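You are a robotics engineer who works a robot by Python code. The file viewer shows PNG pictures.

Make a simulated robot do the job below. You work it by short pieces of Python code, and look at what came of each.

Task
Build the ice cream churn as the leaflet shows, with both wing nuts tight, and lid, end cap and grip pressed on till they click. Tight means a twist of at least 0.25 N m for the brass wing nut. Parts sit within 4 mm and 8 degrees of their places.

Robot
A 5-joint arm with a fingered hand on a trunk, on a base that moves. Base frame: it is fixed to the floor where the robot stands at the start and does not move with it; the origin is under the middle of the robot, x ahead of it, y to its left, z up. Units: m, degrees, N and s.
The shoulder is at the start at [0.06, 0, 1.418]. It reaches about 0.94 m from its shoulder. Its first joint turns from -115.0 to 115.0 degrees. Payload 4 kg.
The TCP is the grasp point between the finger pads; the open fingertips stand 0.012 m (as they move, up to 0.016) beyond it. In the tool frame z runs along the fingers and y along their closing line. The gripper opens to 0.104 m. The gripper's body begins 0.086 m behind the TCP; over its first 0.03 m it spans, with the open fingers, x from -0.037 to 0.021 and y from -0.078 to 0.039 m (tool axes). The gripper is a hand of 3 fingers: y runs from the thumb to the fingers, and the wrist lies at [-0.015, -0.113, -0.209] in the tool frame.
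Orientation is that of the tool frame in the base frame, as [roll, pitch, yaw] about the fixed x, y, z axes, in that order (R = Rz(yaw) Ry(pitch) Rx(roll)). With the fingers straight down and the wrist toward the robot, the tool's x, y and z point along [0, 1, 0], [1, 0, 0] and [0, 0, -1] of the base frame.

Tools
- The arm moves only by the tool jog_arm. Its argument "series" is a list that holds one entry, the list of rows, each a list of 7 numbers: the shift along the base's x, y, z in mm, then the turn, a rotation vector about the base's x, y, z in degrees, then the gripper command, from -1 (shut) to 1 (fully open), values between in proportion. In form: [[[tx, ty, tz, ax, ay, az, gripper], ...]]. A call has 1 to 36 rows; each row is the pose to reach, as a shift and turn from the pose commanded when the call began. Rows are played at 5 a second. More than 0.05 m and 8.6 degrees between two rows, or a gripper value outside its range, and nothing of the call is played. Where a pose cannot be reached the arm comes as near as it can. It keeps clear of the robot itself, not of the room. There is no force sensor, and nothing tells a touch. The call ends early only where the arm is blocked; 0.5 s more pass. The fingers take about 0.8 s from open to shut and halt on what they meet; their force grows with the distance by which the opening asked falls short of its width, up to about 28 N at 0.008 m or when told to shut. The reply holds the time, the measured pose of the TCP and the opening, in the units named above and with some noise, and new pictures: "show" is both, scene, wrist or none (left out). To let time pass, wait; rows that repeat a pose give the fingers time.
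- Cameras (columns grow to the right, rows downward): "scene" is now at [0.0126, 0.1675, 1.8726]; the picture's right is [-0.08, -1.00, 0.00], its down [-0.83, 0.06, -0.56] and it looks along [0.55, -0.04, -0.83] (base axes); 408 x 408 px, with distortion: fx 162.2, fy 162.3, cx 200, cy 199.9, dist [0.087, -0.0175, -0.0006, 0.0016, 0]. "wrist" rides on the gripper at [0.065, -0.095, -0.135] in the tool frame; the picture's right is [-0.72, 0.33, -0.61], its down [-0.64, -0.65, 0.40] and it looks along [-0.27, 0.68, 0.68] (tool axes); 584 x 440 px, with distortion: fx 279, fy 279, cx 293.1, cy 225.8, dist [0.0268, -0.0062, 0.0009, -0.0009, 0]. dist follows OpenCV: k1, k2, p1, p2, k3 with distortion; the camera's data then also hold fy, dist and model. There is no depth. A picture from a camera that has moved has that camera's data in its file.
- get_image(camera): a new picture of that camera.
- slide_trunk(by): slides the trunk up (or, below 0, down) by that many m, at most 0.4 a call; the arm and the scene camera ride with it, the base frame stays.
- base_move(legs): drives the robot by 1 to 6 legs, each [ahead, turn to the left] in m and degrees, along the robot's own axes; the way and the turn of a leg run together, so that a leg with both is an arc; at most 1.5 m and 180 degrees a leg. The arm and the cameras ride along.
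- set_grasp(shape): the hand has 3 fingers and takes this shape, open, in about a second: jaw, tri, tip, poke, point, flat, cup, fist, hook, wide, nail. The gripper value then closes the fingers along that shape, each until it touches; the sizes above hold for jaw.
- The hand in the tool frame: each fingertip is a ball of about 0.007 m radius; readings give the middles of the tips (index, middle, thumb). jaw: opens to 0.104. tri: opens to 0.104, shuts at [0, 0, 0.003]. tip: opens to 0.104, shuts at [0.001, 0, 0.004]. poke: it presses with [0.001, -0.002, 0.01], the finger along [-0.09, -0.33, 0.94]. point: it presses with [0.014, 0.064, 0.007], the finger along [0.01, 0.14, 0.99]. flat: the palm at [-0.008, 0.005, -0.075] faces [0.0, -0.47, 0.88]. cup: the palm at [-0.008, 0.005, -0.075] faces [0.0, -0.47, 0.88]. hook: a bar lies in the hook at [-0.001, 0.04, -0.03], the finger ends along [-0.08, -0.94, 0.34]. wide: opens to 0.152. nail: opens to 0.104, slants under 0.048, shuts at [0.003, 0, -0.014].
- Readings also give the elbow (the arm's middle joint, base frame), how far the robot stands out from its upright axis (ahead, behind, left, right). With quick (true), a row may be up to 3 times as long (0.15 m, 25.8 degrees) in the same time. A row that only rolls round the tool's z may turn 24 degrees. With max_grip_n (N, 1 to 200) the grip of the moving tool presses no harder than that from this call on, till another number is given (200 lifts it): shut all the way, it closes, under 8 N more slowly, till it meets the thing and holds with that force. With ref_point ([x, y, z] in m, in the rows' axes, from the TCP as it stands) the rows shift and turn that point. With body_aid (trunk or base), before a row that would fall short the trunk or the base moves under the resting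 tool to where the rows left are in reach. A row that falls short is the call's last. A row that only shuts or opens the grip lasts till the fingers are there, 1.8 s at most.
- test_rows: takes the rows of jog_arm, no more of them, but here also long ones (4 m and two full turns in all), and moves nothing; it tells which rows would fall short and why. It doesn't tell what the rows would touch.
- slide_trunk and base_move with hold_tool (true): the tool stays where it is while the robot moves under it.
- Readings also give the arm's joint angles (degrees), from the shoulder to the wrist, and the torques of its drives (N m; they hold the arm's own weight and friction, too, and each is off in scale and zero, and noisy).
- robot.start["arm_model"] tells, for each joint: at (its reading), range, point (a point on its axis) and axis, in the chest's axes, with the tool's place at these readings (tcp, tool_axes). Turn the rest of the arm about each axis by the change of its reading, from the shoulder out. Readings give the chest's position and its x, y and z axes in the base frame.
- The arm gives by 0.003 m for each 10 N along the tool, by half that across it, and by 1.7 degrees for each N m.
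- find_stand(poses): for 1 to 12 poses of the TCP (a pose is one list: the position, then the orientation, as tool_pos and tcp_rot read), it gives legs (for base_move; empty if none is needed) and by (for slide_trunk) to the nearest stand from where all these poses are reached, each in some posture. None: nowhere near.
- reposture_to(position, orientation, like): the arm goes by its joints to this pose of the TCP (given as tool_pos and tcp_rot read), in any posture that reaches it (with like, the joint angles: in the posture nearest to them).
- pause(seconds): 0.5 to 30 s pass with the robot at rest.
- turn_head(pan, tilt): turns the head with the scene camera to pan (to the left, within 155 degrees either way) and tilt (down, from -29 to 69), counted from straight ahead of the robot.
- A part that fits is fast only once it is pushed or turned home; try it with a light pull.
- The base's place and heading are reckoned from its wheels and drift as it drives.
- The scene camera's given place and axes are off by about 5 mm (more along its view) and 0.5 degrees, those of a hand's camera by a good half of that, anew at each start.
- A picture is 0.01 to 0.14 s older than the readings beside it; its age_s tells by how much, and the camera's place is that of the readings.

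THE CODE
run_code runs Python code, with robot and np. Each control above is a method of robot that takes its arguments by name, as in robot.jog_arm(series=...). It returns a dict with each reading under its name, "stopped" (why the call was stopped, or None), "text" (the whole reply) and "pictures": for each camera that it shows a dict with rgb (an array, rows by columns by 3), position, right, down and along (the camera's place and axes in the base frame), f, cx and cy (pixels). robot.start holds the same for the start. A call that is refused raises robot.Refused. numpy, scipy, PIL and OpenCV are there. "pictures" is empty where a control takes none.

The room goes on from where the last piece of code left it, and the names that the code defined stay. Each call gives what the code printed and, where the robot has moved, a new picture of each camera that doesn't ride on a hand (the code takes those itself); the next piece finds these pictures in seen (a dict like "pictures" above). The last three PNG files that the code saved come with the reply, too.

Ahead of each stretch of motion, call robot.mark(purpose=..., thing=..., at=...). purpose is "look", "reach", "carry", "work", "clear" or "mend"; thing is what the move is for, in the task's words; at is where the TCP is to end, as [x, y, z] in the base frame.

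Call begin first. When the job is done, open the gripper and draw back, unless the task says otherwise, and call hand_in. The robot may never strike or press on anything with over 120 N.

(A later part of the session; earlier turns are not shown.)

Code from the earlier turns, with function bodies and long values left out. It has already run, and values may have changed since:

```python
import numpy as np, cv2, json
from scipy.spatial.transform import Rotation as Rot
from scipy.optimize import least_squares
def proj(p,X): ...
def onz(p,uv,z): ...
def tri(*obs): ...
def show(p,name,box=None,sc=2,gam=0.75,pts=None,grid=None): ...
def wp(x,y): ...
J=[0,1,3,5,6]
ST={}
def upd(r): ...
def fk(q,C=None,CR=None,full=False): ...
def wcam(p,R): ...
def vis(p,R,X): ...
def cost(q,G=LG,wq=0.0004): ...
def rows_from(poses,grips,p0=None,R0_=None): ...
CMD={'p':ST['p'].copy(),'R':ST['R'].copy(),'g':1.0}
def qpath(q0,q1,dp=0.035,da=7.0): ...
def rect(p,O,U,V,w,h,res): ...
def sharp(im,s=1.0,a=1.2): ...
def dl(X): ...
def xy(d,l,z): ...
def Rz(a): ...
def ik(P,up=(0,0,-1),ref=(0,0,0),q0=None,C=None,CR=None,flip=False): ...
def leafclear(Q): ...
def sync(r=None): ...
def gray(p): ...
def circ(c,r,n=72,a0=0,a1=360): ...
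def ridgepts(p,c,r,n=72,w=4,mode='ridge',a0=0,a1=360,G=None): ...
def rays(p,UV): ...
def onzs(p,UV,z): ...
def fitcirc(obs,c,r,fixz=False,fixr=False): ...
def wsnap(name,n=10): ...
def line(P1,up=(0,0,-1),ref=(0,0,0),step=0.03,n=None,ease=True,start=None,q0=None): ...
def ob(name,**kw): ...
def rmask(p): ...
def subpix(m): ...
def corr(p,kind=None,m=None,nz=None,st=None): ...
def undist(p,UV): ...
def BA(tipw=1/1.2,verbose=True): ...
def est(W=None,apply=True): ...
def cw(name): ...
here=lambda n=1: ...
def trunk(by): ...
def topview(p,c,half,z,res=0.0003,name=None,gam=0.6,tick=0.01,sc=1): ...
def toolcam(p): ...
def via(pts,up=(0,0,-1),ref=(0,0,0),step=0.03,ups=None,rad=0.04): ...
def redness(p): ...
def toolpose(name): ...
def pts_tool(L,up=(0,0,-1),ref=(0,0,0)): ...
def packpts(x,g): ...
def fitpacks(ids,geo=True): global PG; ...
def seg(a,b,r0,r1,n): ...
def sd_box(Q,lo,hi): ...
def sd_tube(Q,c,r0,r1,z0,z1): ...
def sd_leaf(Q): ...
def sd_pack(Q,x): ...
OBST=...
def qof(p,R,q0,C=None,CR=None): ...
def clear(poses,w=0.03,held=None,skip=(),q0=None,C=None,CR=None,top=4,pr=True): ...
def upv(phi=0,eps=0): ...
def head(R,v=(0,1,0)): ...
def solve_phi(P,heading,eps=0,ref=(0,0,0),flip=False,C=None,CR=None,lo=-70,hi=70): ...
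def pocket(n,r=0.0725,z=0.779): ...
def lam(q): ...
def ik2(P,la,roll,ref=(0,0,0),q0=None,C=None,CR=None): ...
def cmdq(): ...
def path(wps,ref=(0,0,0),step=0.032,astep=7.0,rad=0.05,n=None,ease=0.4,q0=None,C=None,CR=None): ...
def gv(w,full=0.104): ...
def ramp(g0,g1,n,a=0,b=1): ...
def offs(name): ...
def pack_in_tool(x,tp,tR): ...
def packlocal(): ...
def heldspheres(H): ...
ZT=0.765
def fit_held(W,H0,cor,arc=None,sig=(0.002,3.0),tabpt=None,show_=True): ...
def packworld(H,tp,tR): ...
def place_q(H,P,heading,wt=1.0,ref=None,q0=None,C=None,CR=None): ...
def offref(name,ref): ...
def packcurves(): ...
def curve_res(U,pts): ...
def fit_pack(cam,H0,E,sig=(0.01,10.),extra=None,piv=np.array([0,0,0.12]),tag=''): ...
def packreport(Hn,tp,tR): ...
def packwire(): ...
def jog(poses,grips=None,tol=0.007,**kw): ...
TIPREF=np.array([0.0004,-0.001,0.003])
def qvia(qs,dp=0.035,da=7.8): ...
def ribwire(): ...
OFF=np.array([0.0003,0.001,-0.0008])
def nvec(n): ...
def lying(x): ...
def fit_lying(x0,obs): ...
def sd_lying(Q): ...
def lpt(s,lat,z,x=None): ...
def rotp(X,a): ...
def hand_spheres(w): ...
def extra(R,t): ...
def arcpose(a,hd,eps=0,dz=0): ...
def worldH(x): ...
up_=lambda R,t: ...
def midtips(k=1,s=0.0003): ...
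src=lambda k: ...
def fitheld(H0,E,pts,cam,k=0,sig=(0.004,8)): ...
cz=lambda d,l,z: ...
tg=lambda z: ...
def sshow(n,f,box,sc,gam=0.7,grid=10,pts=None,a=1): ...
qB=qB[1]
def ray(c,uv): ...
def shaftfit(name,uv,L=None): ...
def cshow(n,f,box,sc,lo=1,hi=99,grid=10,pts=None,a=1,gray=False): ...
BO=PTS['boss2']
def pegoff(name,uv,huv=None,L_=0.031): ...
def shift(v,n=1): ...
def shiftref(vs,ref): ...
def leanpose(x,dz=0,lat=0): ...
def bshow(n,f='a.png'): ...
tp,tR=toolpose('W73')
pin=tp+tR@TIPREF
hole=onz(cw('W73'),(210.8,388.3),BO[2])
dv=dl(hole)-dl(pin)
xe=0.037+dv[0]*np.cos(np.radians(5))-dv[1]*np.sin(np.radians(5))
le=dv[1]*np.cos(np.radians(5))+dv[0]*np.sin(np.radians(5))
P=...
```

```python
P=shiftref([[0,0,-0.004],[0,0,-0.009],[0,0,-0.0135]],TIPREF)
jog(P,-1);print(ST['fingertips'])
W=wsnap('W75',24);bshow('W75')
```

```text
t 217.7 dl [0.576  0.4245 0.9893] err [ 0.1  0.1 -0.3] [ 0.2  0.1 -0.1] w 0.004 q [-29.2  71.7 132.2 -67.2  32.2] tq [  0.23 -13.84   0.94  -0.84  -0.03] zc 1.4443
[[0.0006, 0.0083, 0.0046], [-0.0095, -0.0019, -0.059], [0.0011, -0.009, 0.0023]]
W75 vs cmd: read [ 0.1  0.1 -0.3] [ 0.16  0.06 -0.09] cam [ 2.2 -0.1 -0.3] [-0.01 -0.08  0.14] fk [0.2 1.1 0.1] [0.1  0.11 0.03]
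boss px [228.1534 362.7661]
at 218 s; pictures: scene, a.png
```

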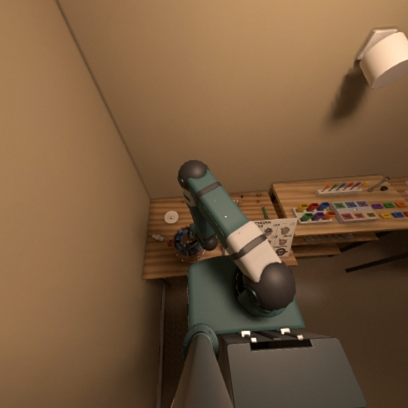

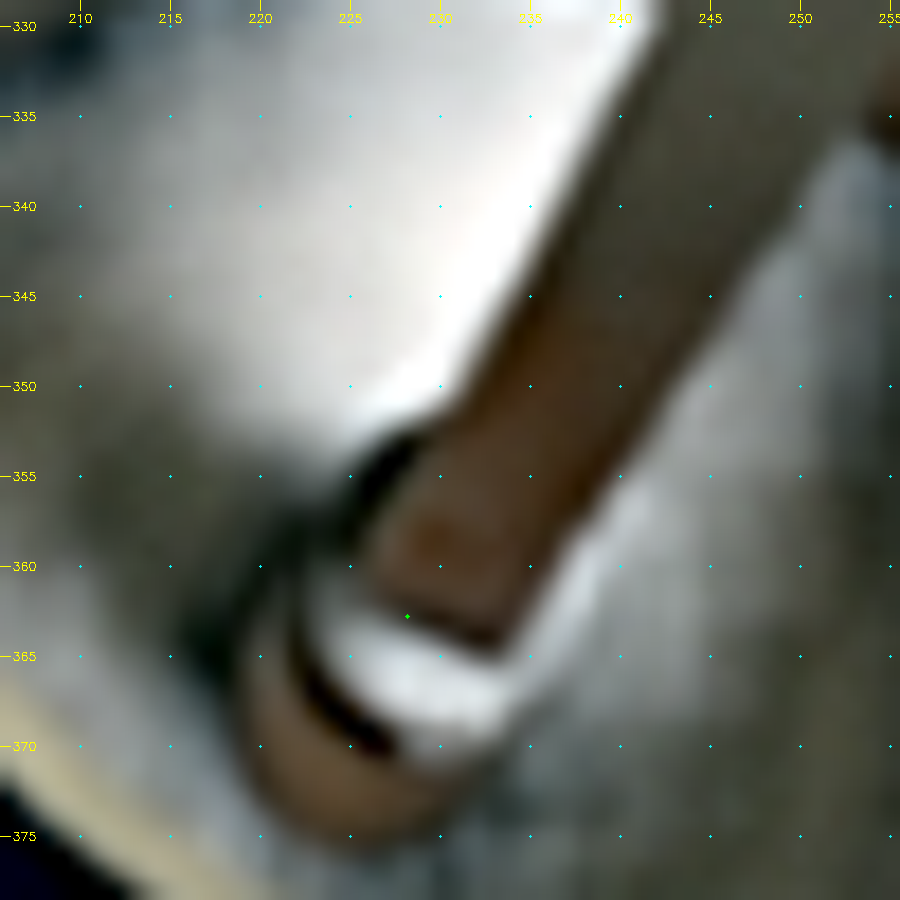

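```python
P=shiftref([[0,0,-0.003],[0,0,-0.0055]],TIPREF)
jog(P,-1);print(ST['fingertips'])
if ST['joint torques'][J[3]]<-0.5:
    jog(shiftref([[0,0,-0.002],[0,0,-0.004]],TIPREF),-1)
W=wsnap('W76',24);bshow('W76')
show(W,'b.png',(150,220,350,420),sc=5,gam=0.6,grid=20)
```

```text
t 218.2 dl [0.5766 0.4252 0.9845] err [0.9 0.6 0.4] [ 0.1 -0.  -0. ] w 0.004 q [-29.2  72.6 131.4 -67.4  32.2] tq [  1.03 -12.17   1.04  -0.39  -0.15] zc 1.4444
[[0.0006, 0.0083, 0.0046], [-0.0095, -0.0019, -0.059], [0.0011, -0.009, 0.0023]]
W76 vs cmd: read [0.9 0.6 0.4] [ 0.14 -0.04 -0.03] cam [1.6 0.3 0.2] [ 0.03 -0.1   0.05] fk [0.9 1.3 1. ] [ 0.12 -0.    0.03]
boss px [229.4546 361.047 ]
at 218 s; pictures: scene, a.png, b.png
```

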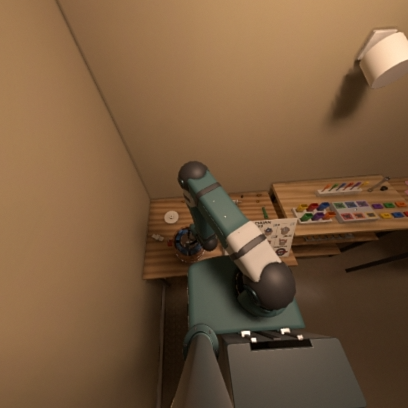

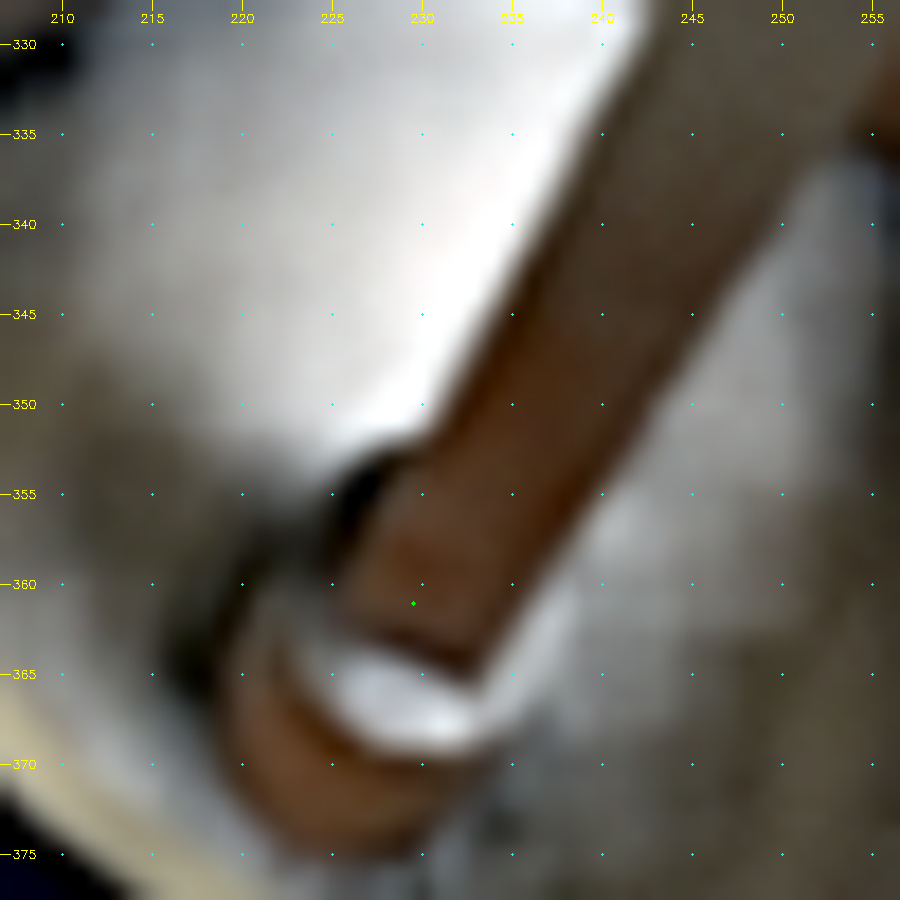

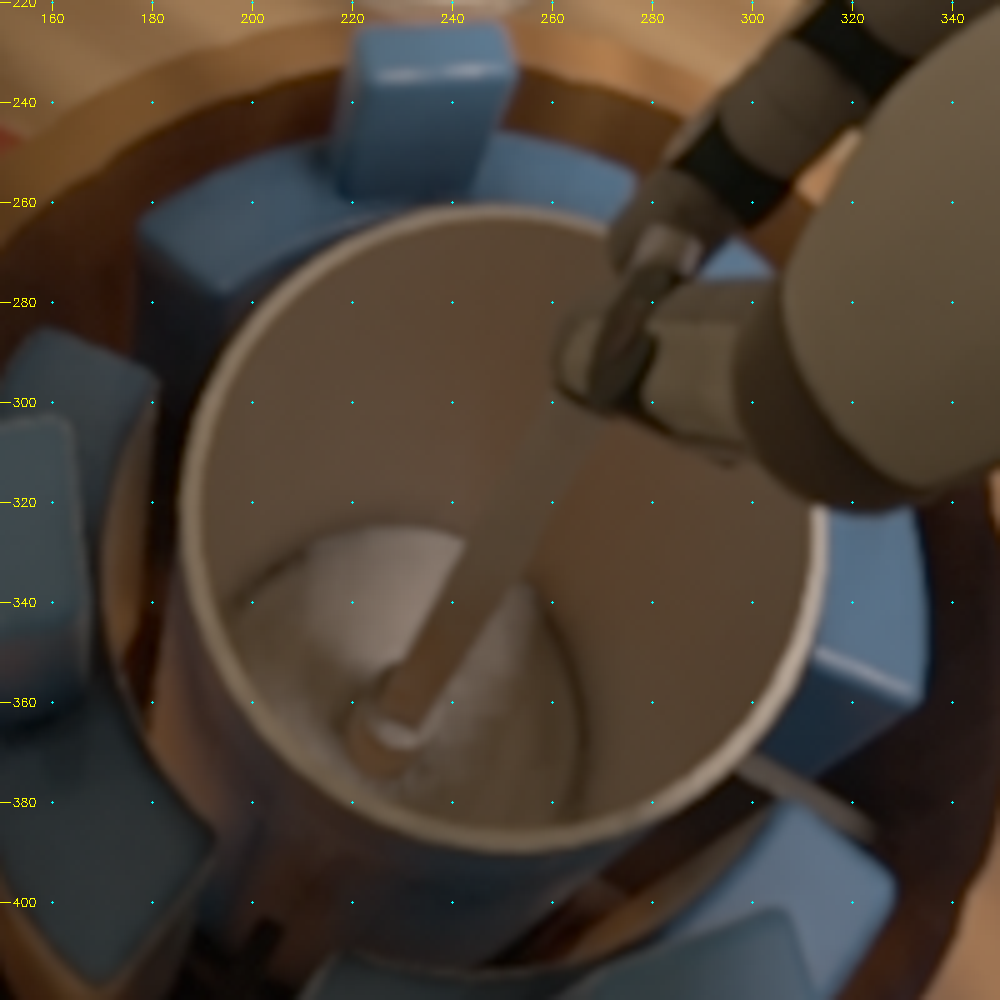

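```python
def quad(name,uvs,z):
    Q=np.array([dl(onz(cw(name),uv,z))[:2] for uv in uvs]);c=Q.mean(0);E_=np.roll(Q,-1,0)-Q
    a=np.degrees(np.arctan2(E_[:,1],E_[:,0]));m=np.degrees(np.angle(np.exp(4j*np.radians(a)).mean()))/4
    print(name,'c',c.round(4),'sides',(np.linalg.norm(E_,axis=1)*1e3).round(1),'heading mod 90',round(m%90,1));return c,m
quad('W60',[(292.3,313.5),(307,322.7),(300,339),(284.3,328.3)],0.7951)
quad('W59',[(197,330.7),(214.5,328.3),(215.7,347.5),(198.3,351.7)],0.7951)
quad('W52',[(257,232.5),(271.2,232.3),(273.5,249),(259,250)],0.7951)
quad('W52',[(297,190.7),(305,201.5),(298,209),(289.5,199)],0.7959)
for n,a,b in(('W60',(273,308.5),(323,349)),('W59',(207,304),(202.8,378.7)),('W52',(263,211.3),(264,273.8)),('W52',(285,180.7),(306.5,220))):
    A=dl(onz(cw(n),a,0.794));B=dl(onz(cw(n),b,0.794));v=A-B;print(n,np.linalg.norm(v).round(4),np.degrees(np.arctan2(v[1],v[0])).round(1))
topview(cw('W60'),xy(0.823,0.0455,0)[:2],0.055,0.795,res=0.00015,name='a.png',gam=0.9)
topview(cw('W52'),xy(0.914,0.0316,0)[:2],0.055,0.795,res=0.00015,name='b.png',gam=0.9);
```

```text
W60 c [0.8241 0.046 ] sides [21.5 22.8 22.4 22. ] heading mod 90 39.0
W59 c [0.8235 0.046 ] sides [23.3 22.1 22.8 23. ] heading mod 90 39.4
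W52 c [0.8237 0.0462] sides [23.1 23.  23.5 23. ] heading mod 90 40.0
W52 c [0.9141 0.0326] sides [21.3 21.5 20.5 22.9] heading mod 90 79.8
W60 0.0769 31.5
W59 0.0824 32.3
W52 0.0841 32.6
W52 0.0683 68.3
at 218 s; pictures: a.png, b.png
```

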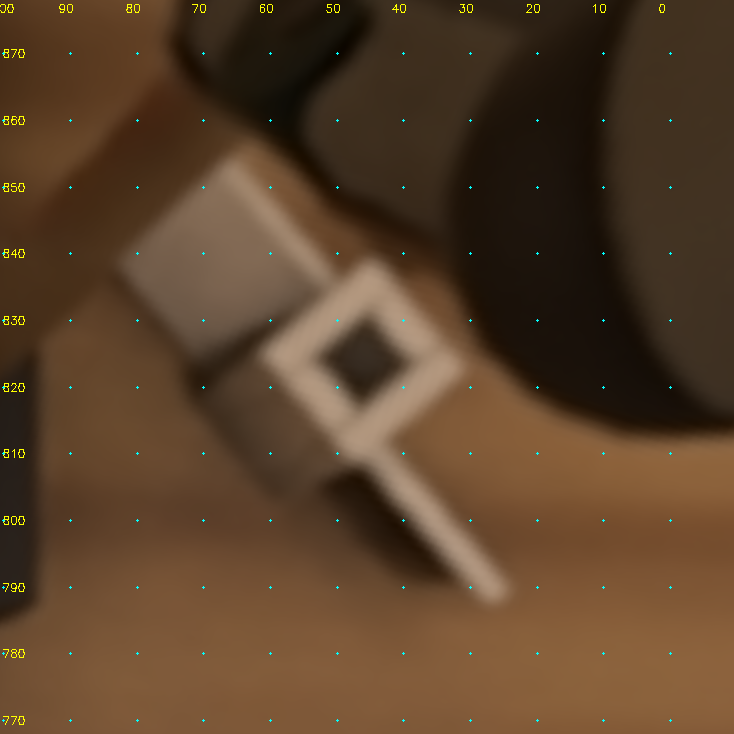

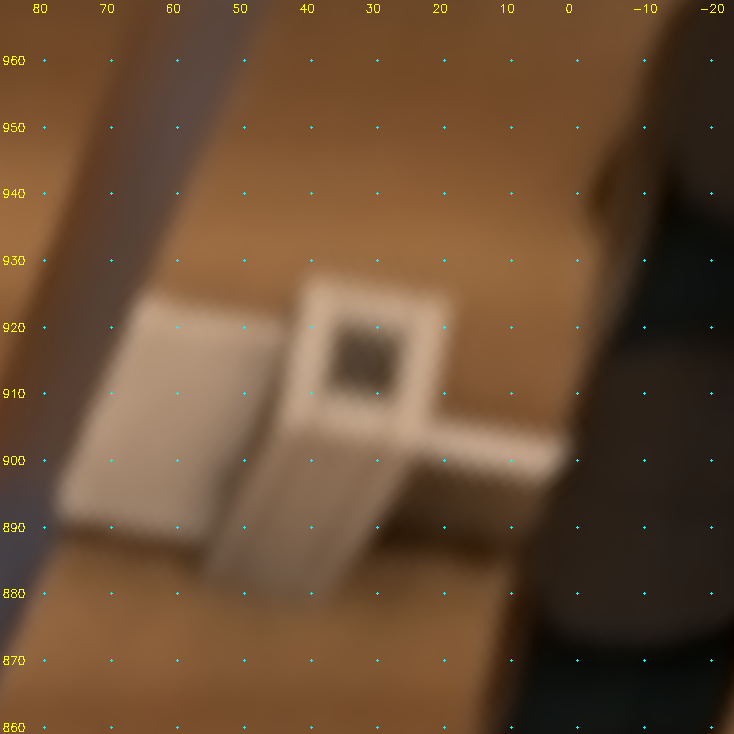

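```python
PB=np.array([0.8238,0.0460,39.5]);PA=np.array([0.9142,0.0322,80.0]);HT=0.7953
def sd_pad(Q,x):
    u=(Q[:,0]-x[0])*np.cos(np.radians(x[2]))+(Q[:,1]-x[1])*np.sin(np.radians(x[2]));v=-(Q[:,0]-x[0])*np.sin(np.radians(x[2]))+(Q[:,1]-x[1])*np.cos(np.radians(x[2]))
    U=np.c_[u,v,Q[:,2]];return np.minimum(sd_box(U,[-0.011,-0.011,ZT],[0.011,0.011,HT]),sd_box(U,[-0.043,-0.007,ZT],[0.043,0.007,HT]))
OBST['padA']=lambda Q:sd_pad(Q,PA);OBST['padB']=lambda Q:sd_pad(Q,PB)
OBST['shaft']=lambda Q:sd_tube(Q,[0.575,0.4277],0,0.005,0.8,0.993)
OBST['block']=lambda Q:sd_box(Q,[0.786,0.093,ZT],[0.838,0.144,0.792])
OBST['spacer2']=lambda Q:sd_tube(Q,[0.70,-0.031],0,0.01,ZT,0.805);OBST['spacer1']=lambda Q:sd_tube(Q,[0.4595,0.2514],0,0.01,ZT,0.806)
gB=xy(PB[0],PB[1],0.783)
for zc in (1.444,1.36):
  C=ST['C'].copy();C[2]=zc
  for eps in (0,6,10,14,18):
    ph=solve_phi(gB,PB[2]-90,eps=eps,ref=TIPREF,lo=-10,hi=45,C=C);q=solve_phi.q;print(zc,eps,round(ph,1),q.round(1),round(lam(q),1),round(solve_phi.e,4),end=' ');clear([fk(q,C)],0.036,q0=q,C=C,top=3,skip=('padB',))
gA=xy(PA[0],PA[1],0.783)
for zc in (1.444,1.36,1.3):
    C=ST['C'].copy();C[2]=zc
    q,e_=ik(gA,upv(-5,0),TIPREF,C=C);print(zc,q.round(1),round(e_,4),end=' ');clear([fk(q,C)],0.036,q0=q,C=C,top=3,skip=('padA','padB'))
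```

```text
1.444 0 25.2 [ 20.  108.3  56.9 -29.   38. ] 43.7 0.0 clear: [('leaflet', -17, 0, 'arm'), ('block', 20, 0, [0.0, -0.03, -0.01]), ('table', 22, 0, [0.0, -0.03, -0.01])]
1.444 6 21.6 [ 20.  106.8  55.  -18.5  37.8] 36.7 0.0 clear: [('leaflet', 0, 0, 'arm'), ('table', 19, 0, [0.001, 0.031, -0.01]), ('block', 21, 0, [0.0, -0.03, -0.01])]
1.444 10 19.1 [ 19.9 106.4  52.4 -10.9  37.4] 32.0 0.0 clear: [('leaflet', 16, 0, 'arm'), ('table', 16, 0, [0.001, 0.031, -0.01]), ('block', 22, 0, [0.0, -0.03, -0.01])]
1.444 14 16.4 [ 19.9 106.8  48.5  -2.6  36.7] 27.3 0.0 clear: [('table', 14, 0, [0.001, 0.031, -0.01]), ('block', 24, 0, [0.0, -0.03, -0.01]), ('leaflet', 31, 0, 'arm')]
1.444 18 13.6 [ 19.9 108.2  42.7   6.6  35.9] 22.5 0.0 clear: [('table', 12, 0, [0.001, 0.031, -0.01]), ('block', 25, 0, [0.0, -0.03, -0.01]), ('padA', 39, 0, [0.003, 0.042, -0.035])]
1.36 0 25.2 [ 20.   92.   78.  -33.6  38. ] 43.7 0.0 clear: [('leaflet', -14, 0, 'arm'), ('block', 20, 0, [0.0, -0.03, -0.01]), ('table', 22, 0, [0.0, -0.03, -0.01])]
1.36 6 21.6 [ 20.   90.4  75.8 -22.9  37.8] 36.7 0.0 clear: [('leaflet', 4, 0, 'arm'), ('table', 19, 0, [0.001, 0.031, -0.01]), ('block', 21, 0, [0.0, -0.03, -0.01])]
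1.36 10 19.1 [ 19.9  89.8  73.4 -15.2  37.4] 32.0 0.0 clear: [('table', 16, 0, [0.001, 0.031, -0.01]), ('leaflet', 19, 0, 'arm'), ('block', 22, 0, [0.0, -0.03, -0.01])]
1.36 14 16.4 [19.9 89.8 70.1 -7.2 36.7] 27.3 0.0 clear: [('table', 14, 0, [0.001, 0.031, -0.01]), ('block', 24, 0, [0.0, -0.03, -0.01]), ('leaflet', 35, 0, 'arm')]
1.36 18 13.6 [19.9 90.4 66.   1.1 35.9] 22.5 0.0 clear: [('table', 12, 0, [0.001, 0.031, -0.01]), ('block', 25, 0, [0.0, -0.03, -0.01]), ('padA', 39, 0, [0.003, 0.042, -0.035])]
1.444 [ 16.2 124.   12.3   0.6  -7.9] 0.1833 clear: [('leaflet', 22, 0, 'arm'), ('table', 30, 0, [0.0, -0.03, -0.01]), ('block', 51, 0, [0.0, -0.04, -0.035])]
1.36 [ 16.1 100.7  43.3  -1.3  -8.3] 0.0 clear: [('table', 23, 0, [0.001, 0.031, -0.01]), ('wall', 52, 0, [0.003, 0.042, -0.035]), ('block', 59, 0, [0.0, -0.04, -0.035])]
1.3 [16.1 88.4 58.5 -4.2 -8.3] 0.0 clear: [('table', 23, 0, [0.001, 0.031, -0.01]), ('wall', 52, 0, [0.003, 0.042, -0.035]), ('block', 59, 0, [0.0, -0.04, -0.035])]
at 218 s; pictures: none, as the robot has not moved
```

```python
ph=solve_phi(gB,PB[2]-90,eps=10,ref=TIPREF,lo=-10,hi=45);qb=solve_phi.q
f0=CMD['p']+CMD['R']@TIPREF
P0=here(1)+path([f0+[0,0,0.035]],ref=TIPREF,n=3);q1=path.q
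hov=gB+[0,0,0.032]-OFF
P=path([f0+[0,0,0.05],(xy(0.80,0.20,0.96),lam(qb)+3,qb[4]),(hov+[0,0,0.05],lam(qb),qb[4]),hov],ref=TIPREF,rad=0.06,step=0.036,q0=q1)
print(len(P));assert clear(P,0.036,top=5,q0=q1)>0.008
robot.mark(purpose='clear',thing='shaft',at=list(map(float,f0+[0,0,0.035])))
jog(P0,gv(0.024),max_grip_n=200)
W=wsnap('W77',24);p=cw('W77')
shp=np.array([xy(0.5749,0.4278,z) for z in(0.807,0.909,0.9685,0.992)])
sshow('W77','a.png',(200,270,300,390),9,gam=0.6,pts=proj(p,shp))
robot.mark(purpose='reach',thing='paddle',at=list(map(float,gB)))
jog(P,ramp(gv(0.024),gv(0.036),len(P),0.1,0.5))
W=wsnap('W78',24);p=cw('W78')
def padwire(x=None,H_=None):
    s=0.011;h=HT-ZT;c=np.array([[s,s],[-s,s],[-s,-s],[s,-s],[s,s]]);o=[]
    for z in(0,h):
        for a,b in zip(c,c[1:]): o+=[[*v,z] for v in np.linspace(a,b,5,endpoint=False)]
    o+=[[0,0,h]];o=np.array(o)
    if H_ is None: H_=worldH([x[0],x[1],x[2]])
    return o@H_[0].T+H_[1]
sshow('W78','b.png',(190,240,340,380),7,gam=0.8,pts=proj(p,padwire(PB)))
```

```text
16
clear: [('padB', 28, 15, [0.001, 0.031, -0.01]), ('leaflet', 31, 15, 'arm'), ('shaft', 42, 1, [0.0, -0.03, -0.01]), ('block', 43, 15, [0.0, -0.03, -0.01]), ('table', 49, 15, [0.001, 0.031, -0.01])]
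t 220.3 dl [0.5757 0.4239 1.0184] err [-0.3 -0.4 -0.7] [-0.   0.1  0. ] w 0.0253 q [-29.2  66.3 136.2 -65.8  32.2] tq [ -0.04 -13.17   0.8   -0.63  -0.04] zc 1.4443
W77 vs cmd: read [-0.3 -0.4 -0.7] [-0.03  0.09  0.01] cam [ 0.4 -0.1 -1.3] [-0.01 -0.03  0.1 ] fk [ 0.2  1.2 -0.8] [0.1  0.1  0.03]
t 224.5 dl [0.8241 0.0433 0.8189] err [0.5 0.2 0.6] [ 0.1 -0.1  0. ] w 0.0359 q [ 19.9  99.3  62.1 -13.5  37.5] tq [  0.46 -18.05  -4.27  -0.5   -0.08] zc 1.4443
W78 vs cmd: read [0.5 0.2 0.6] [ 0.08 -0.11  0.04] cam [0.2 0.4 0.9] [-0.09 -0.12  0.05] fk [0.6 1.3 0.8] [ 0.02 -0.11  0.03]
at 225 s; pictures: scene, a.png, b.png
```

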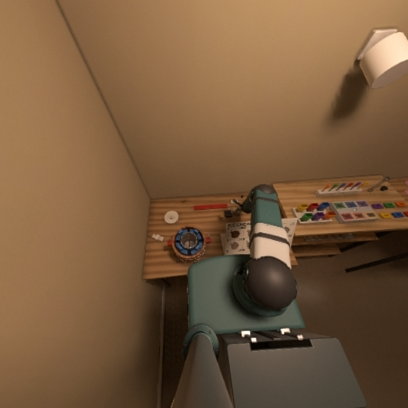

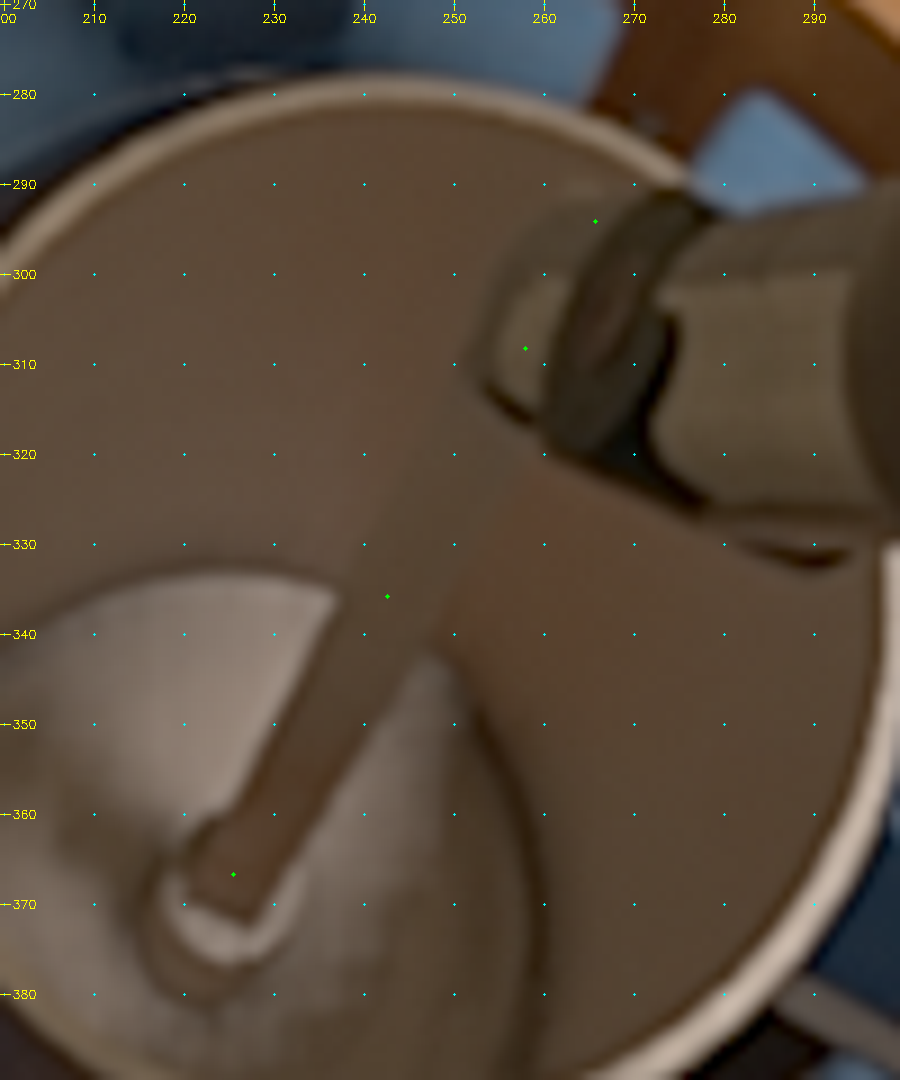

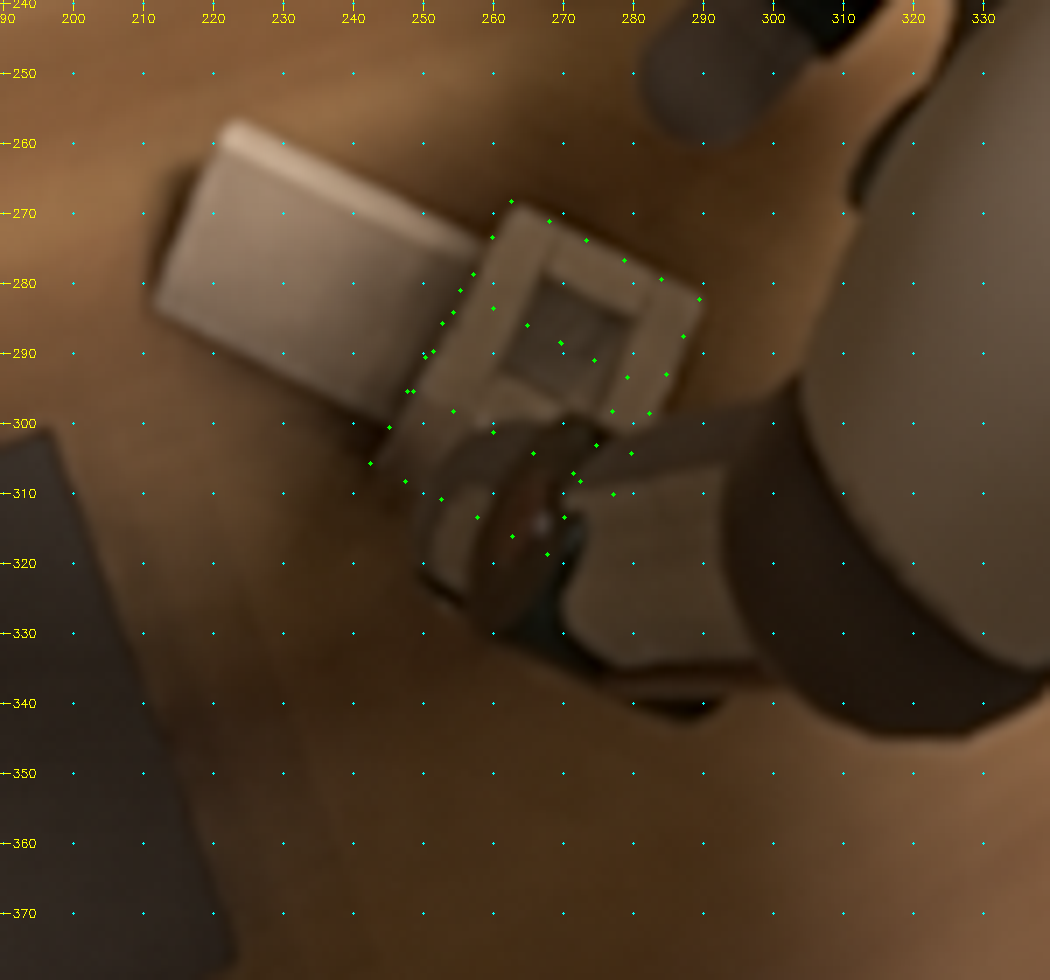

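```python
O=offref('W78',TIPREF);print(O)
P=path([gB-O],ref=TIPREF,n=3)
jog(P+P[-1:],[gv(0.036)]*3+[-1],max_grip_n=5);f=np.array(ST['fingertips']);print(f)
assert abs(f[0,0]-f[2,0])<0.005 and ST['width']>0.017
Hw=worldH(PB);tp,tR=CMD['p']+O,CMD['R'];H=(tR.T@Hw[0],tR.T@(Hw[1]-tp));OBST.pop('padB')
robot.mark(purpose='carry',thing='paddle',at=list(map(float,xy(0.575,0.428,0.97))))
jog(path([gB-O+[0,0,0.05]],ref=TIPREF,n=3),-1);print(ST['fingertips'])
W=wsnap('W79',20);cam=toolcam(W)
sshow('W79','b.png',(200,220,340,350),7,gam=0.8,pts=proj(cam,padwire(H_=H)))
```

```text
[0.0002 0.0004 0.0009]
t 227.0 dl [0.8233 0.0452 0.7843] err [ 0.2  1.6 -0.3] [ 0.1 -0.1 -0. ] w 0.0183 q [ 19.8 106.6  52.3 -11.   37.5] tq [  0.42 -18.03  -4.4   -0.55  -0.07] zc 1.4443
[[ 0.0008  0.0153  0.0037]
 [-0.0089 -0.0035 -0.0523]
 [ 0.0003 -0.0179  0.0032]]
t 228.2 dl [0.8242 0.0437 0.8344] err [ 0.7 -0.1 -0.2] [ 0.1 -0.1 -0. ] w 0.0181 q [ 19.9  96.3  65.8 -14.2  37.5] tq [ -0.07 -18.07  -4.44  -0.51  -0.05] zc 1.4443
[[0.0008, 0.0153, 0.0037], [-0.0084, -0.0028, -0.057], [0.0003, -0.0179, 0.0032]]
W79 vs cmd: read [ 0.7 -0.1 -0.2] [ 0.07 -0.11 -0.02] cam [1.8 0.2 0.1] [-0.12 -0.22  0.01] fk [ 0.8  0.5 -0. ] [ 0.01 -0.1  -0.03]
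at 228 s; pictures: scene, b.png
```

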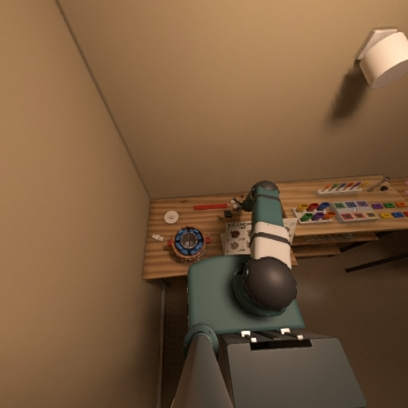

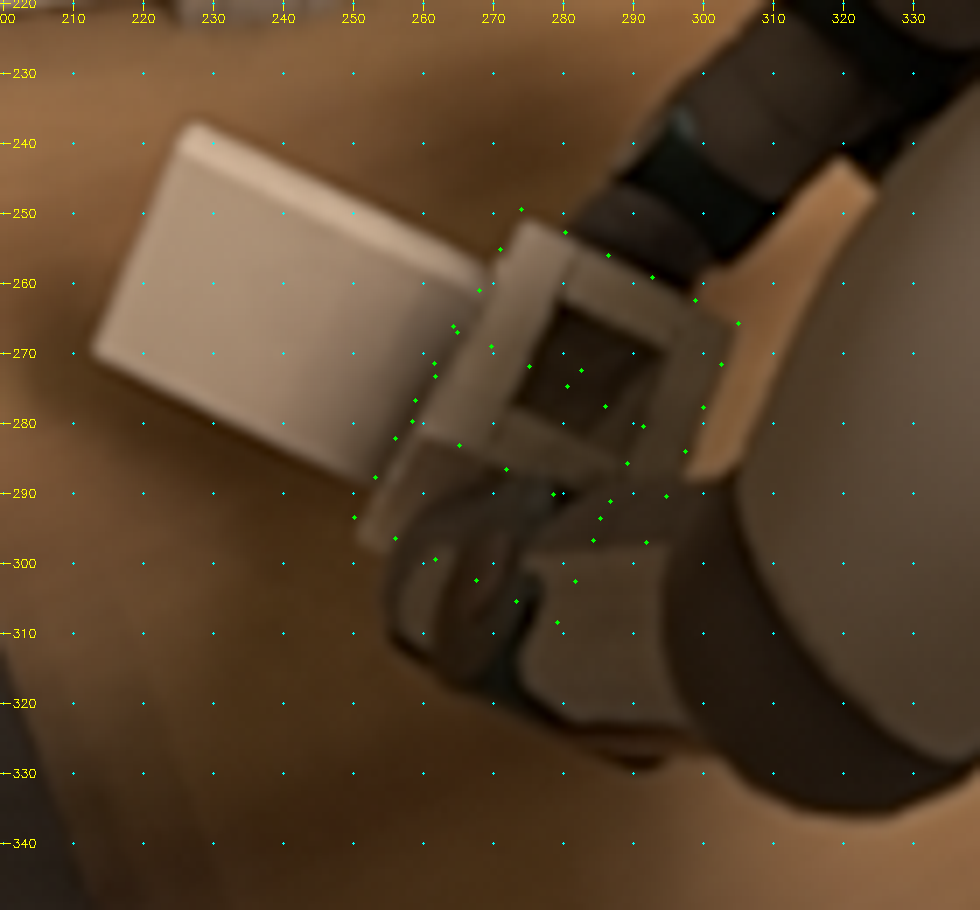

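```python
Hw=worldH(PB);loc=lambda X:Hw[0].T@(X-Hw[1])
bl_top=tri((cw('W78'),(221.8,258.3)),(cw('W60'),(272.7,308.5)),(cw('W52'),(263,211.3)));bl_bot=tri((cw('W78'),(211,283.2)),(cw('W60'),(264,324.5)),(cw('W52'),(246,215.5)),(cw('W59'),(187.5,311.3)))
print(loc(bl_top[0]),bl_top[1],loc(bl_bot[0]),bl_bot[1])
bt_=loc(onz(cw('W78'),(221.8,258.3),0.794));bb_=loc(onz(cw('W78'),(211,283.2),0.7675));print(bt_,bb_)
hh=HT-ZT
PM=dict(bt=bt_,bb=bb_,tFL=[0.011,-0.011,hh],tNL=[0.011,0.011,hh],tFR=[-0.011,-0.011,hh],tNR=[-0.011,0.011,hh],bNL=[0.011,0.011,0],bFL=[0.011,-0.011,0],hole=[0,0,hh],bt2=bt_*[-1,-1,1],bb2=bb_*[-1,-1,1])
def fit_pose(cam,H0,M,pts,extra=None,sig=(0.003,8),piv=(0,0,0.018),sp=0.6):
    piv=np.array(piv,float);X=np.array([M[k] for k in pts],float);U=np.array(list(pts.values()),float)
    def mk(x): R=Rot.from_rotvec(np.radians(x[3:])).as_matrix()@H0[0];return R,H0[0]@piv+H0[1]+x[:3]-R@piv
    def f(x):
        R,t=mk(x);o=[x[:3]/sig[0],x[3:]/sig[1],((proj(cam,X@R.T+t)-U)/sp).ravel()]
        if extra: o.append(extra(R,t))
        return np.concatenate(o)
    s=least_squares(f,np.zeros(6),x_scale=[1e-3]*3+[1]*3);sd=np.sqrt(np.diag(np.linalg.inv(s.jac.T@s.jac)))
    print('fit',(s.x[:3]*1e3).round(1),s.x[3:].round(1),'sd',(sd[:3]*1e3).round(1),sd[3:].round(1),'rms',np.sqrt(np.mean(s.fun**2)).round(2));return mk(s.x)
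H=fit_pose(cam,H,PM,dict(bt=(226,238.7),bb=(212.3,269.7),tFL=(274.3,250.7),tNL=(259.8,281),tFR=(303.5,266.5),bNL=(250.3,296),hole=(283.3,274)),extra=midtips(1,0.0007))
print(packworld(H,*toolpose('W79')))
ST_=xy(0.575,0.425,0.992)
qi=place_q(H,ST_,93,wt=2.0,q0=qB);print(lam(qi))
```

```text
[ 0.038  -0.0007  0.0347] [0.0016 0.0026 0.0024] [0.0375 0.0113 0.0097] [0.0026 0.0022 0.0023 0.0018]
[ 0.0399 -0.0041  0.029 ] [0.0402 0.0073 0.0025]
fit [-0.5 -0.4  0.7] [ 2.3  1.1 -1.1] sd [0.3 0.5 0.8] [0.8 0.7 0.7] rms 0.77
(array([0.8249, 0.0472, 0.8135]), np.float64(41.10612227891873), (np.float64(-0.18543950691042163), np.float64(-2.2573888394354653)))
place [-28.8  61.3 133.7 -48.   33.6] tilt [ 0.  -0.1] yaw err 0.2 pos [ 0. -0. -0.]
32.97181244351225
at 228 s; pictures: none, as the robot has not moved
```

```python
padS=lambda H:np.array([[*(H[0]@[x,0,0.015]+H[1]),0.016] for x in(-0.03,0,0.03)])
c0=CMD['p']+CMD['R']@H[1]
P=path([c0+[0,0,0.04],(xy(0.79,0.20,0.96),lam(qi),qi[4]),xy(0.67,0.37,1.012),xy(0.605,0.412,1.006)],ref=H[1],rad=0.08,step=0.036)
print(len(P));assert clear(P,0.02,padS(H),top=5)>0.008
jog(P,-1);print(ST['fingertips'])
W=wsnap('W80',24);p=cw('W80');cam=toolcam(W)
cshow('W80','a.png',(180,220,320,410),6,pts=np.vstack([proj(p,shp),proj(cam,np.array(list(PM.values()))@H[0].T+H[1])]))
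```

```text
15
clear: [('shaft', 24, 14, [0.027, -0.002, 0.016]), ('leaflet', 41, 0, [-0.015, -0.113, -0.209]), ('block', 51, 0, [0.027, -0.002, 0.016]), ('pack2', 66, 14, [-0.03, -0.0, -0.003]), ('studR', 67, 13, [-0.03, -0.0, -0.003])]
t 232.3 dl [0.6052 0.4134 1.0275] err [-1.   2.8  0.2] [0.2 0.1 0.1] w 0.0189 q [-25.5  58.2 132.4 -43.4  33.9] tq [  0.57 -13.46  -0.32  -0.58  -0.07] zc 1.4443
[[0.0008, 0.0153, 0.0037], [-0.0084, -0.0028, -0.057], [0.0011, -0.019, 0.0033]]
W80 vs cmd: read [-1.   2.8  0.2] [0.24 0.11 0.13] cam [ 0.5  2.6 -0.7] [0.19 0.13 0.17] fk [-0.4  3.1 -0.6] [0.14 0.2  0.12]
at 232 s; pictures: scene, a.png
```

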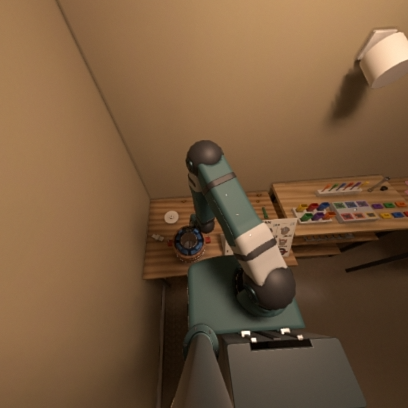

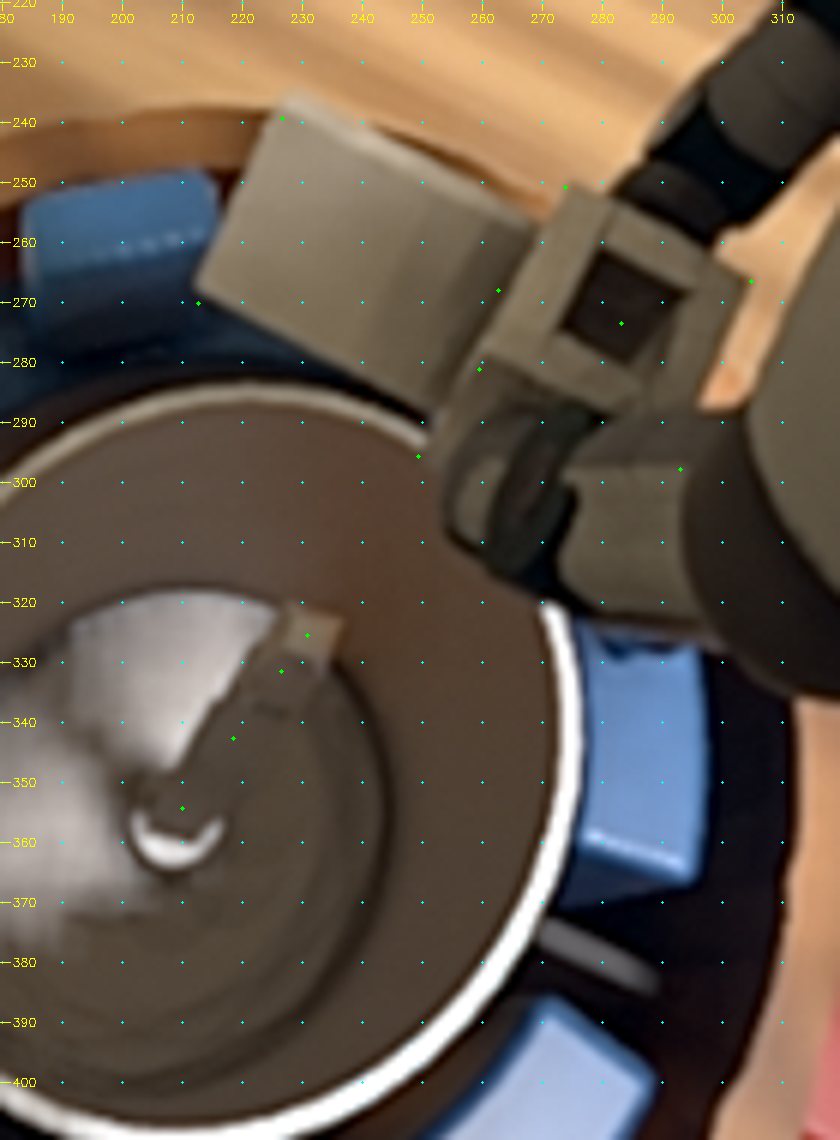

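```python
cshow('W80','a.png',(195,312,250,368),18,grid=5,lo=2,hi=80)
H=fit_pose(cam,H,PM,dict(bt=(227.7,236),bb=(211.8,267.3),tFL=(275,249.7),tNL=(259.8,278.3),tFR=(304.3,266),bNL=(250,294),hole=(283.2,271)),extra=midtips(1,0.0007))
print(packworld(H,*toolpose('W80')))
```

```text
fit [ 0.7  0.2 -0.8] [1.  0.5 1.9] sd [0.3 0.5 0.8] [0.8 0.7 0.7] rms 0.83
(array([0.6047, 0.4152, 1.0062]), np.float64(87.99865764179177), (np.float64(1.69499262254564), np.float64(-0.5527477038819605)))
at 232 s; pictures: a.png
```

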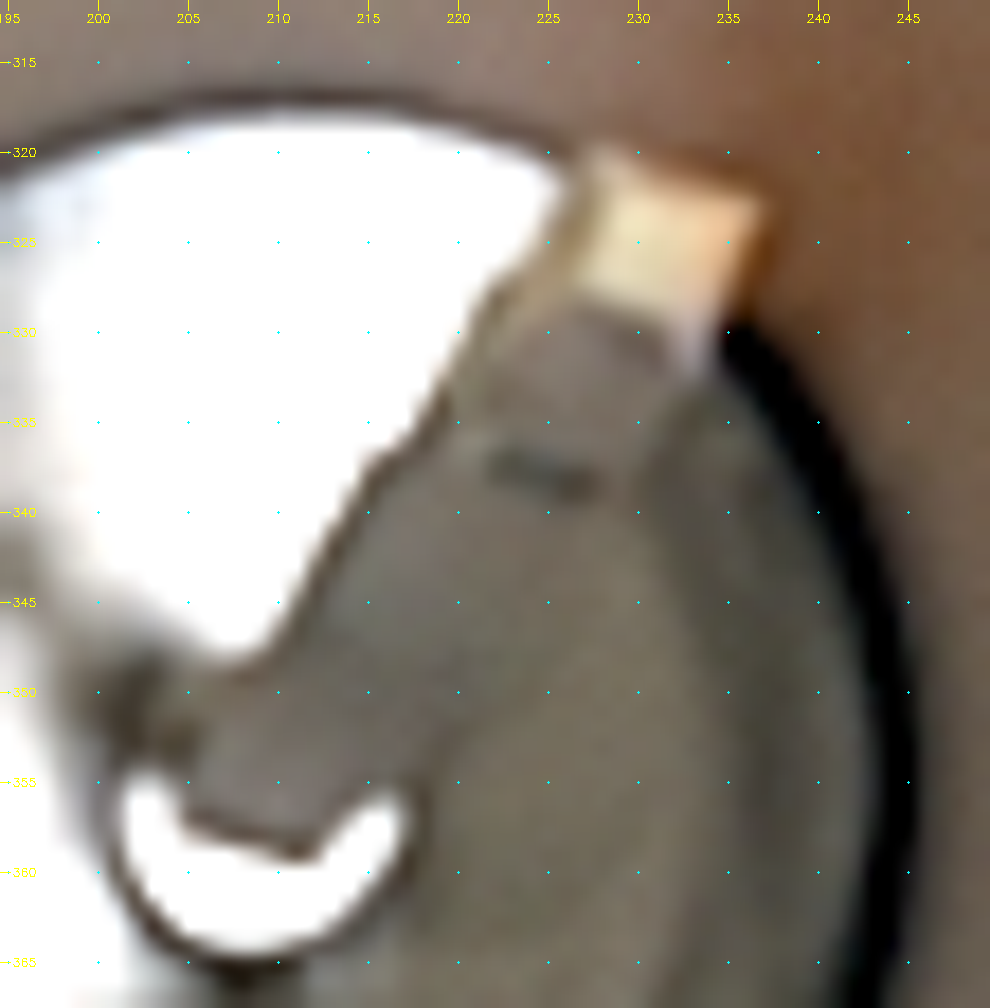

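```python
p=cw('W80');TOP=onz(p,(231.3,325.3),0.9915);print(dl(TOP),dl(onz(p,(209.2,355.3),0.807)))
def ehead(name,a,b,z):
    v=dl(onz(cw(name),a,z))-dl(onz(cw(name),b,z));return round(np.degrees(np.arctan2(v[1],v[0])),1),round(np.hypot(v[0],v[1])*1e3,1)
print(ehead('W80',(227.2,320.3),(237,322.7),0.989),ehead('W80',(204.8,357.5),(212,359.5),0.807),ehead('W80',(222,337),(228,338.7),0.9685),ehead('W76',(225.5,362),(233,365.3),0.807),ehead('W75',(226,361.7),(233.5,365.3),0.813),ehead('W74',(225.5,361.7),(232.7,365),0.827))
off=offref('W80',H[1]);print(off)
qi=place_q(H,TOP,95,wt=1.5);print(lam(qi))
```

```text
[0.5752 0.4274 0.9915] [0.5736 0.4281 0.807 ]
(np.float64(100.7), np.float64(6.8)) (np.float64(97.6), np.float64(8.8)) (np.float64(98.1), np.float64(4.5)) (np.float64(95.0), np.float64(8.7)) (np.float64(93.4), np.float64(8.8)) (np.float64(94.3), np.float64(8.4))
[ 0.0005  0.0027 -0.0007]
place [-29.3  62.  133.7 -49.8  30.9] tilt [-0.1  0.5] yaw err -0.7 pos [-0.  0. -0.]
34.20345246841981
at 232 s; pictures: none, as the robot has not moved
```

```python
OBST['shaft']=lambda Q:sd_tube(Q,[0.575,0.4275],0,0.005,0.8,0.992)
o2=np.array([0.0,0.0018,-0.0005])
T=lambda z:np.array([TOP[0],TOP[1],z])-o2
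P=path([(T(1.003),lam(qi),qi[4]),T(0.995)],ref=H[1],n=4,rad=0.008)+path([T(0.970)],ref=H[1],n=4,q0=path.q)
jog(P,-1);print(ST['fingertips'])
W=wsnap('W81',16);p=cw('W81');cam=toolcam(W)
cshow('W81','a.png',(200,220,320,340),8,pts=np.vstack([proj(p,TOP[None])[None],proj(cam,np.array(list(PM.values()))@H[0].T+H[1])]))
```

```text
t 234.4 dl [0.5777 0.4263 0.9921] err [1.  1.6 1.1] [0.2 0.1 0. ] w 0.018 q [-29.4  65.7 130.9 -50.6  31.3] tq [  1.02 -12.4    0.6   -0.4   -0.14] zc 1.4443
[[0.0008, 0.0153, 0.0037], [-0.0084, -0.0028, -0.057], [0.0, -0.0174, 0.0031]]
W81 vs cmd: read [1.  1.6 1.1] [0.18 0.11 0.01] cam [1.1 1.9 1.1] [0.15 0.02 0.19] fk [0.6 2.8 0.9] [0.2  0.24 0.03]
at 234 s; pictures: scene, a.png
```

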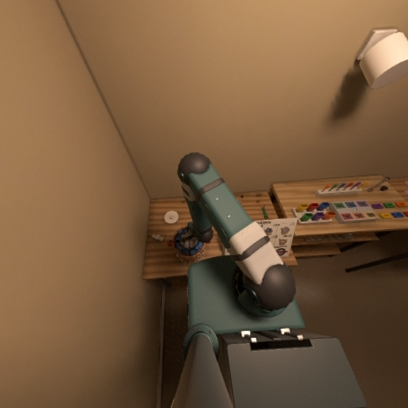

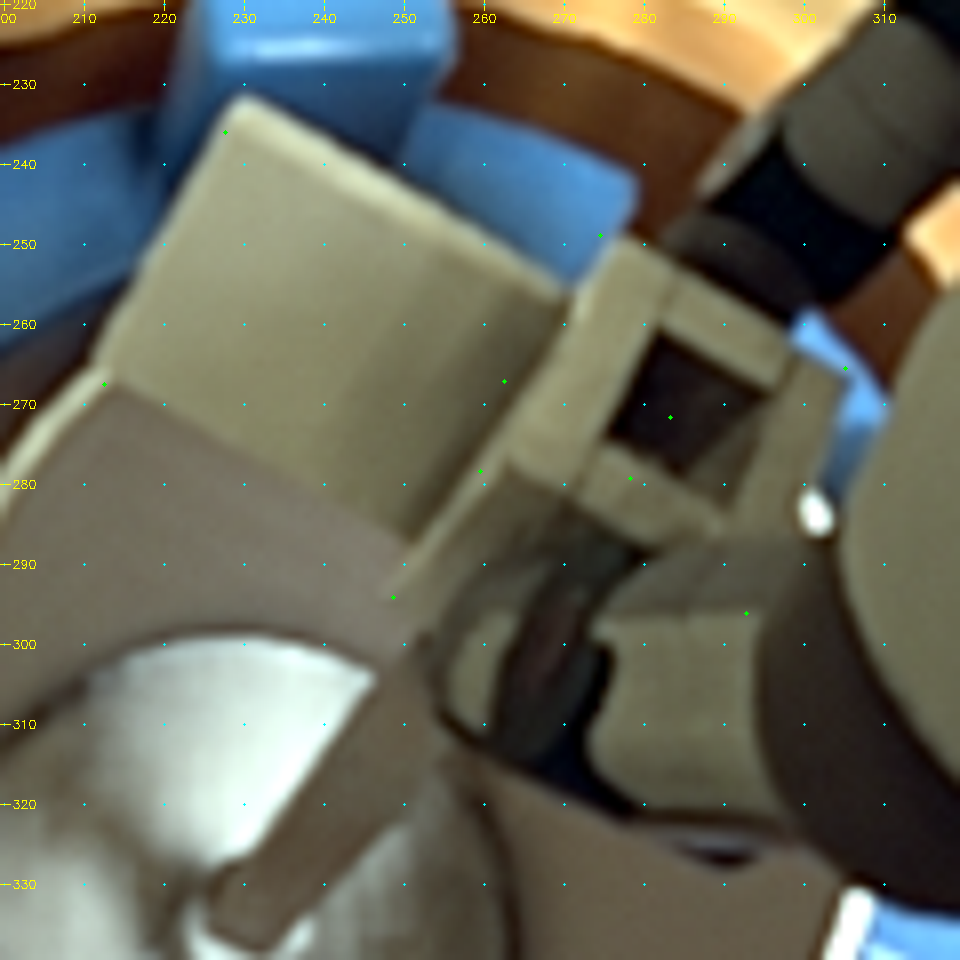

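```python
H=fit_pose(cam,H,PM,dict(bt=(229.3,232.7),bb=(211.7,266.3),tFL=(277,249),tNL=(262.5,276.5),tFR=(305.3,266.7),bNL=(248.7,294),hole=(284.6,271.5)),extra=midtips(1,0.0007))
tp,tR=toolpose('W81');print(packworld(H,tp,tR),dl(tp+tR@(H[0]@[0,0,0.015]+H[1])))
mid=H[0]@[0,0,0.012]+H[1];o2=offref('W81',mid);print(o2)
A=(TOP+BO)/2*0.3+TOP*0.7
T=lambda z:np.array([A[0],A[1],z+0.012])-o2
P=path([T(0.962),T(0.935)],ref=mid,n=5,rad=0.003)
jog(P,-1);print(ST['fingertips'])
W=wsnap('W82',16);p=cw('W82');cam=toolcam(W)
cshow('W82','a.png',(200,220,320,340),8,pts=np.vstack([proj(p,TOP[None])[None],proj(cam,np.array(list(PM.values()))@H[0].T+H[1])]))
```

```text
fit [-0.1 -0.1 -0.4] [3.1 2.5 1.6] sd [0.3 0.5 0.8] [0.8 0.7 0.8] rms 0.92
(array([0.5751, 0.4283, 0.972 ]), np.float64(93.26094240091645), (np.float64(3.371818444871078), np.float64(-1.9108217224852118))) [0.5759 0.4278 0.987 ]
[0.0011 0.0019 0.0011]
t 235.9 dl [0.576  0.4254 0.9527] err [-0.1  1.4 -1.3] [ 0.1  0.1 -0.1] w 0.018 q [-29.3  72.9 125.8 -52.9  31.2] tq [  0.26 -13.69   0.54  -0.45  -0.07] zc 1.4443
[[0.001, 0.0153, 0.0039], [-0.0084, -0.0028, -0.057], [-0.0016, -0.0176, 0.0035]]
W82 vs cmd: read [-0.1  1.4 -1.3] [ 0.07  0.14 -0.08] cam [ 0.3  1.7 -0.2] [0.18 0.1  0.09] fk [ 0.3  2.1 -0.7] [0.18 0.05 0.02]
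at 236 s; pictures: scene, a.png
```

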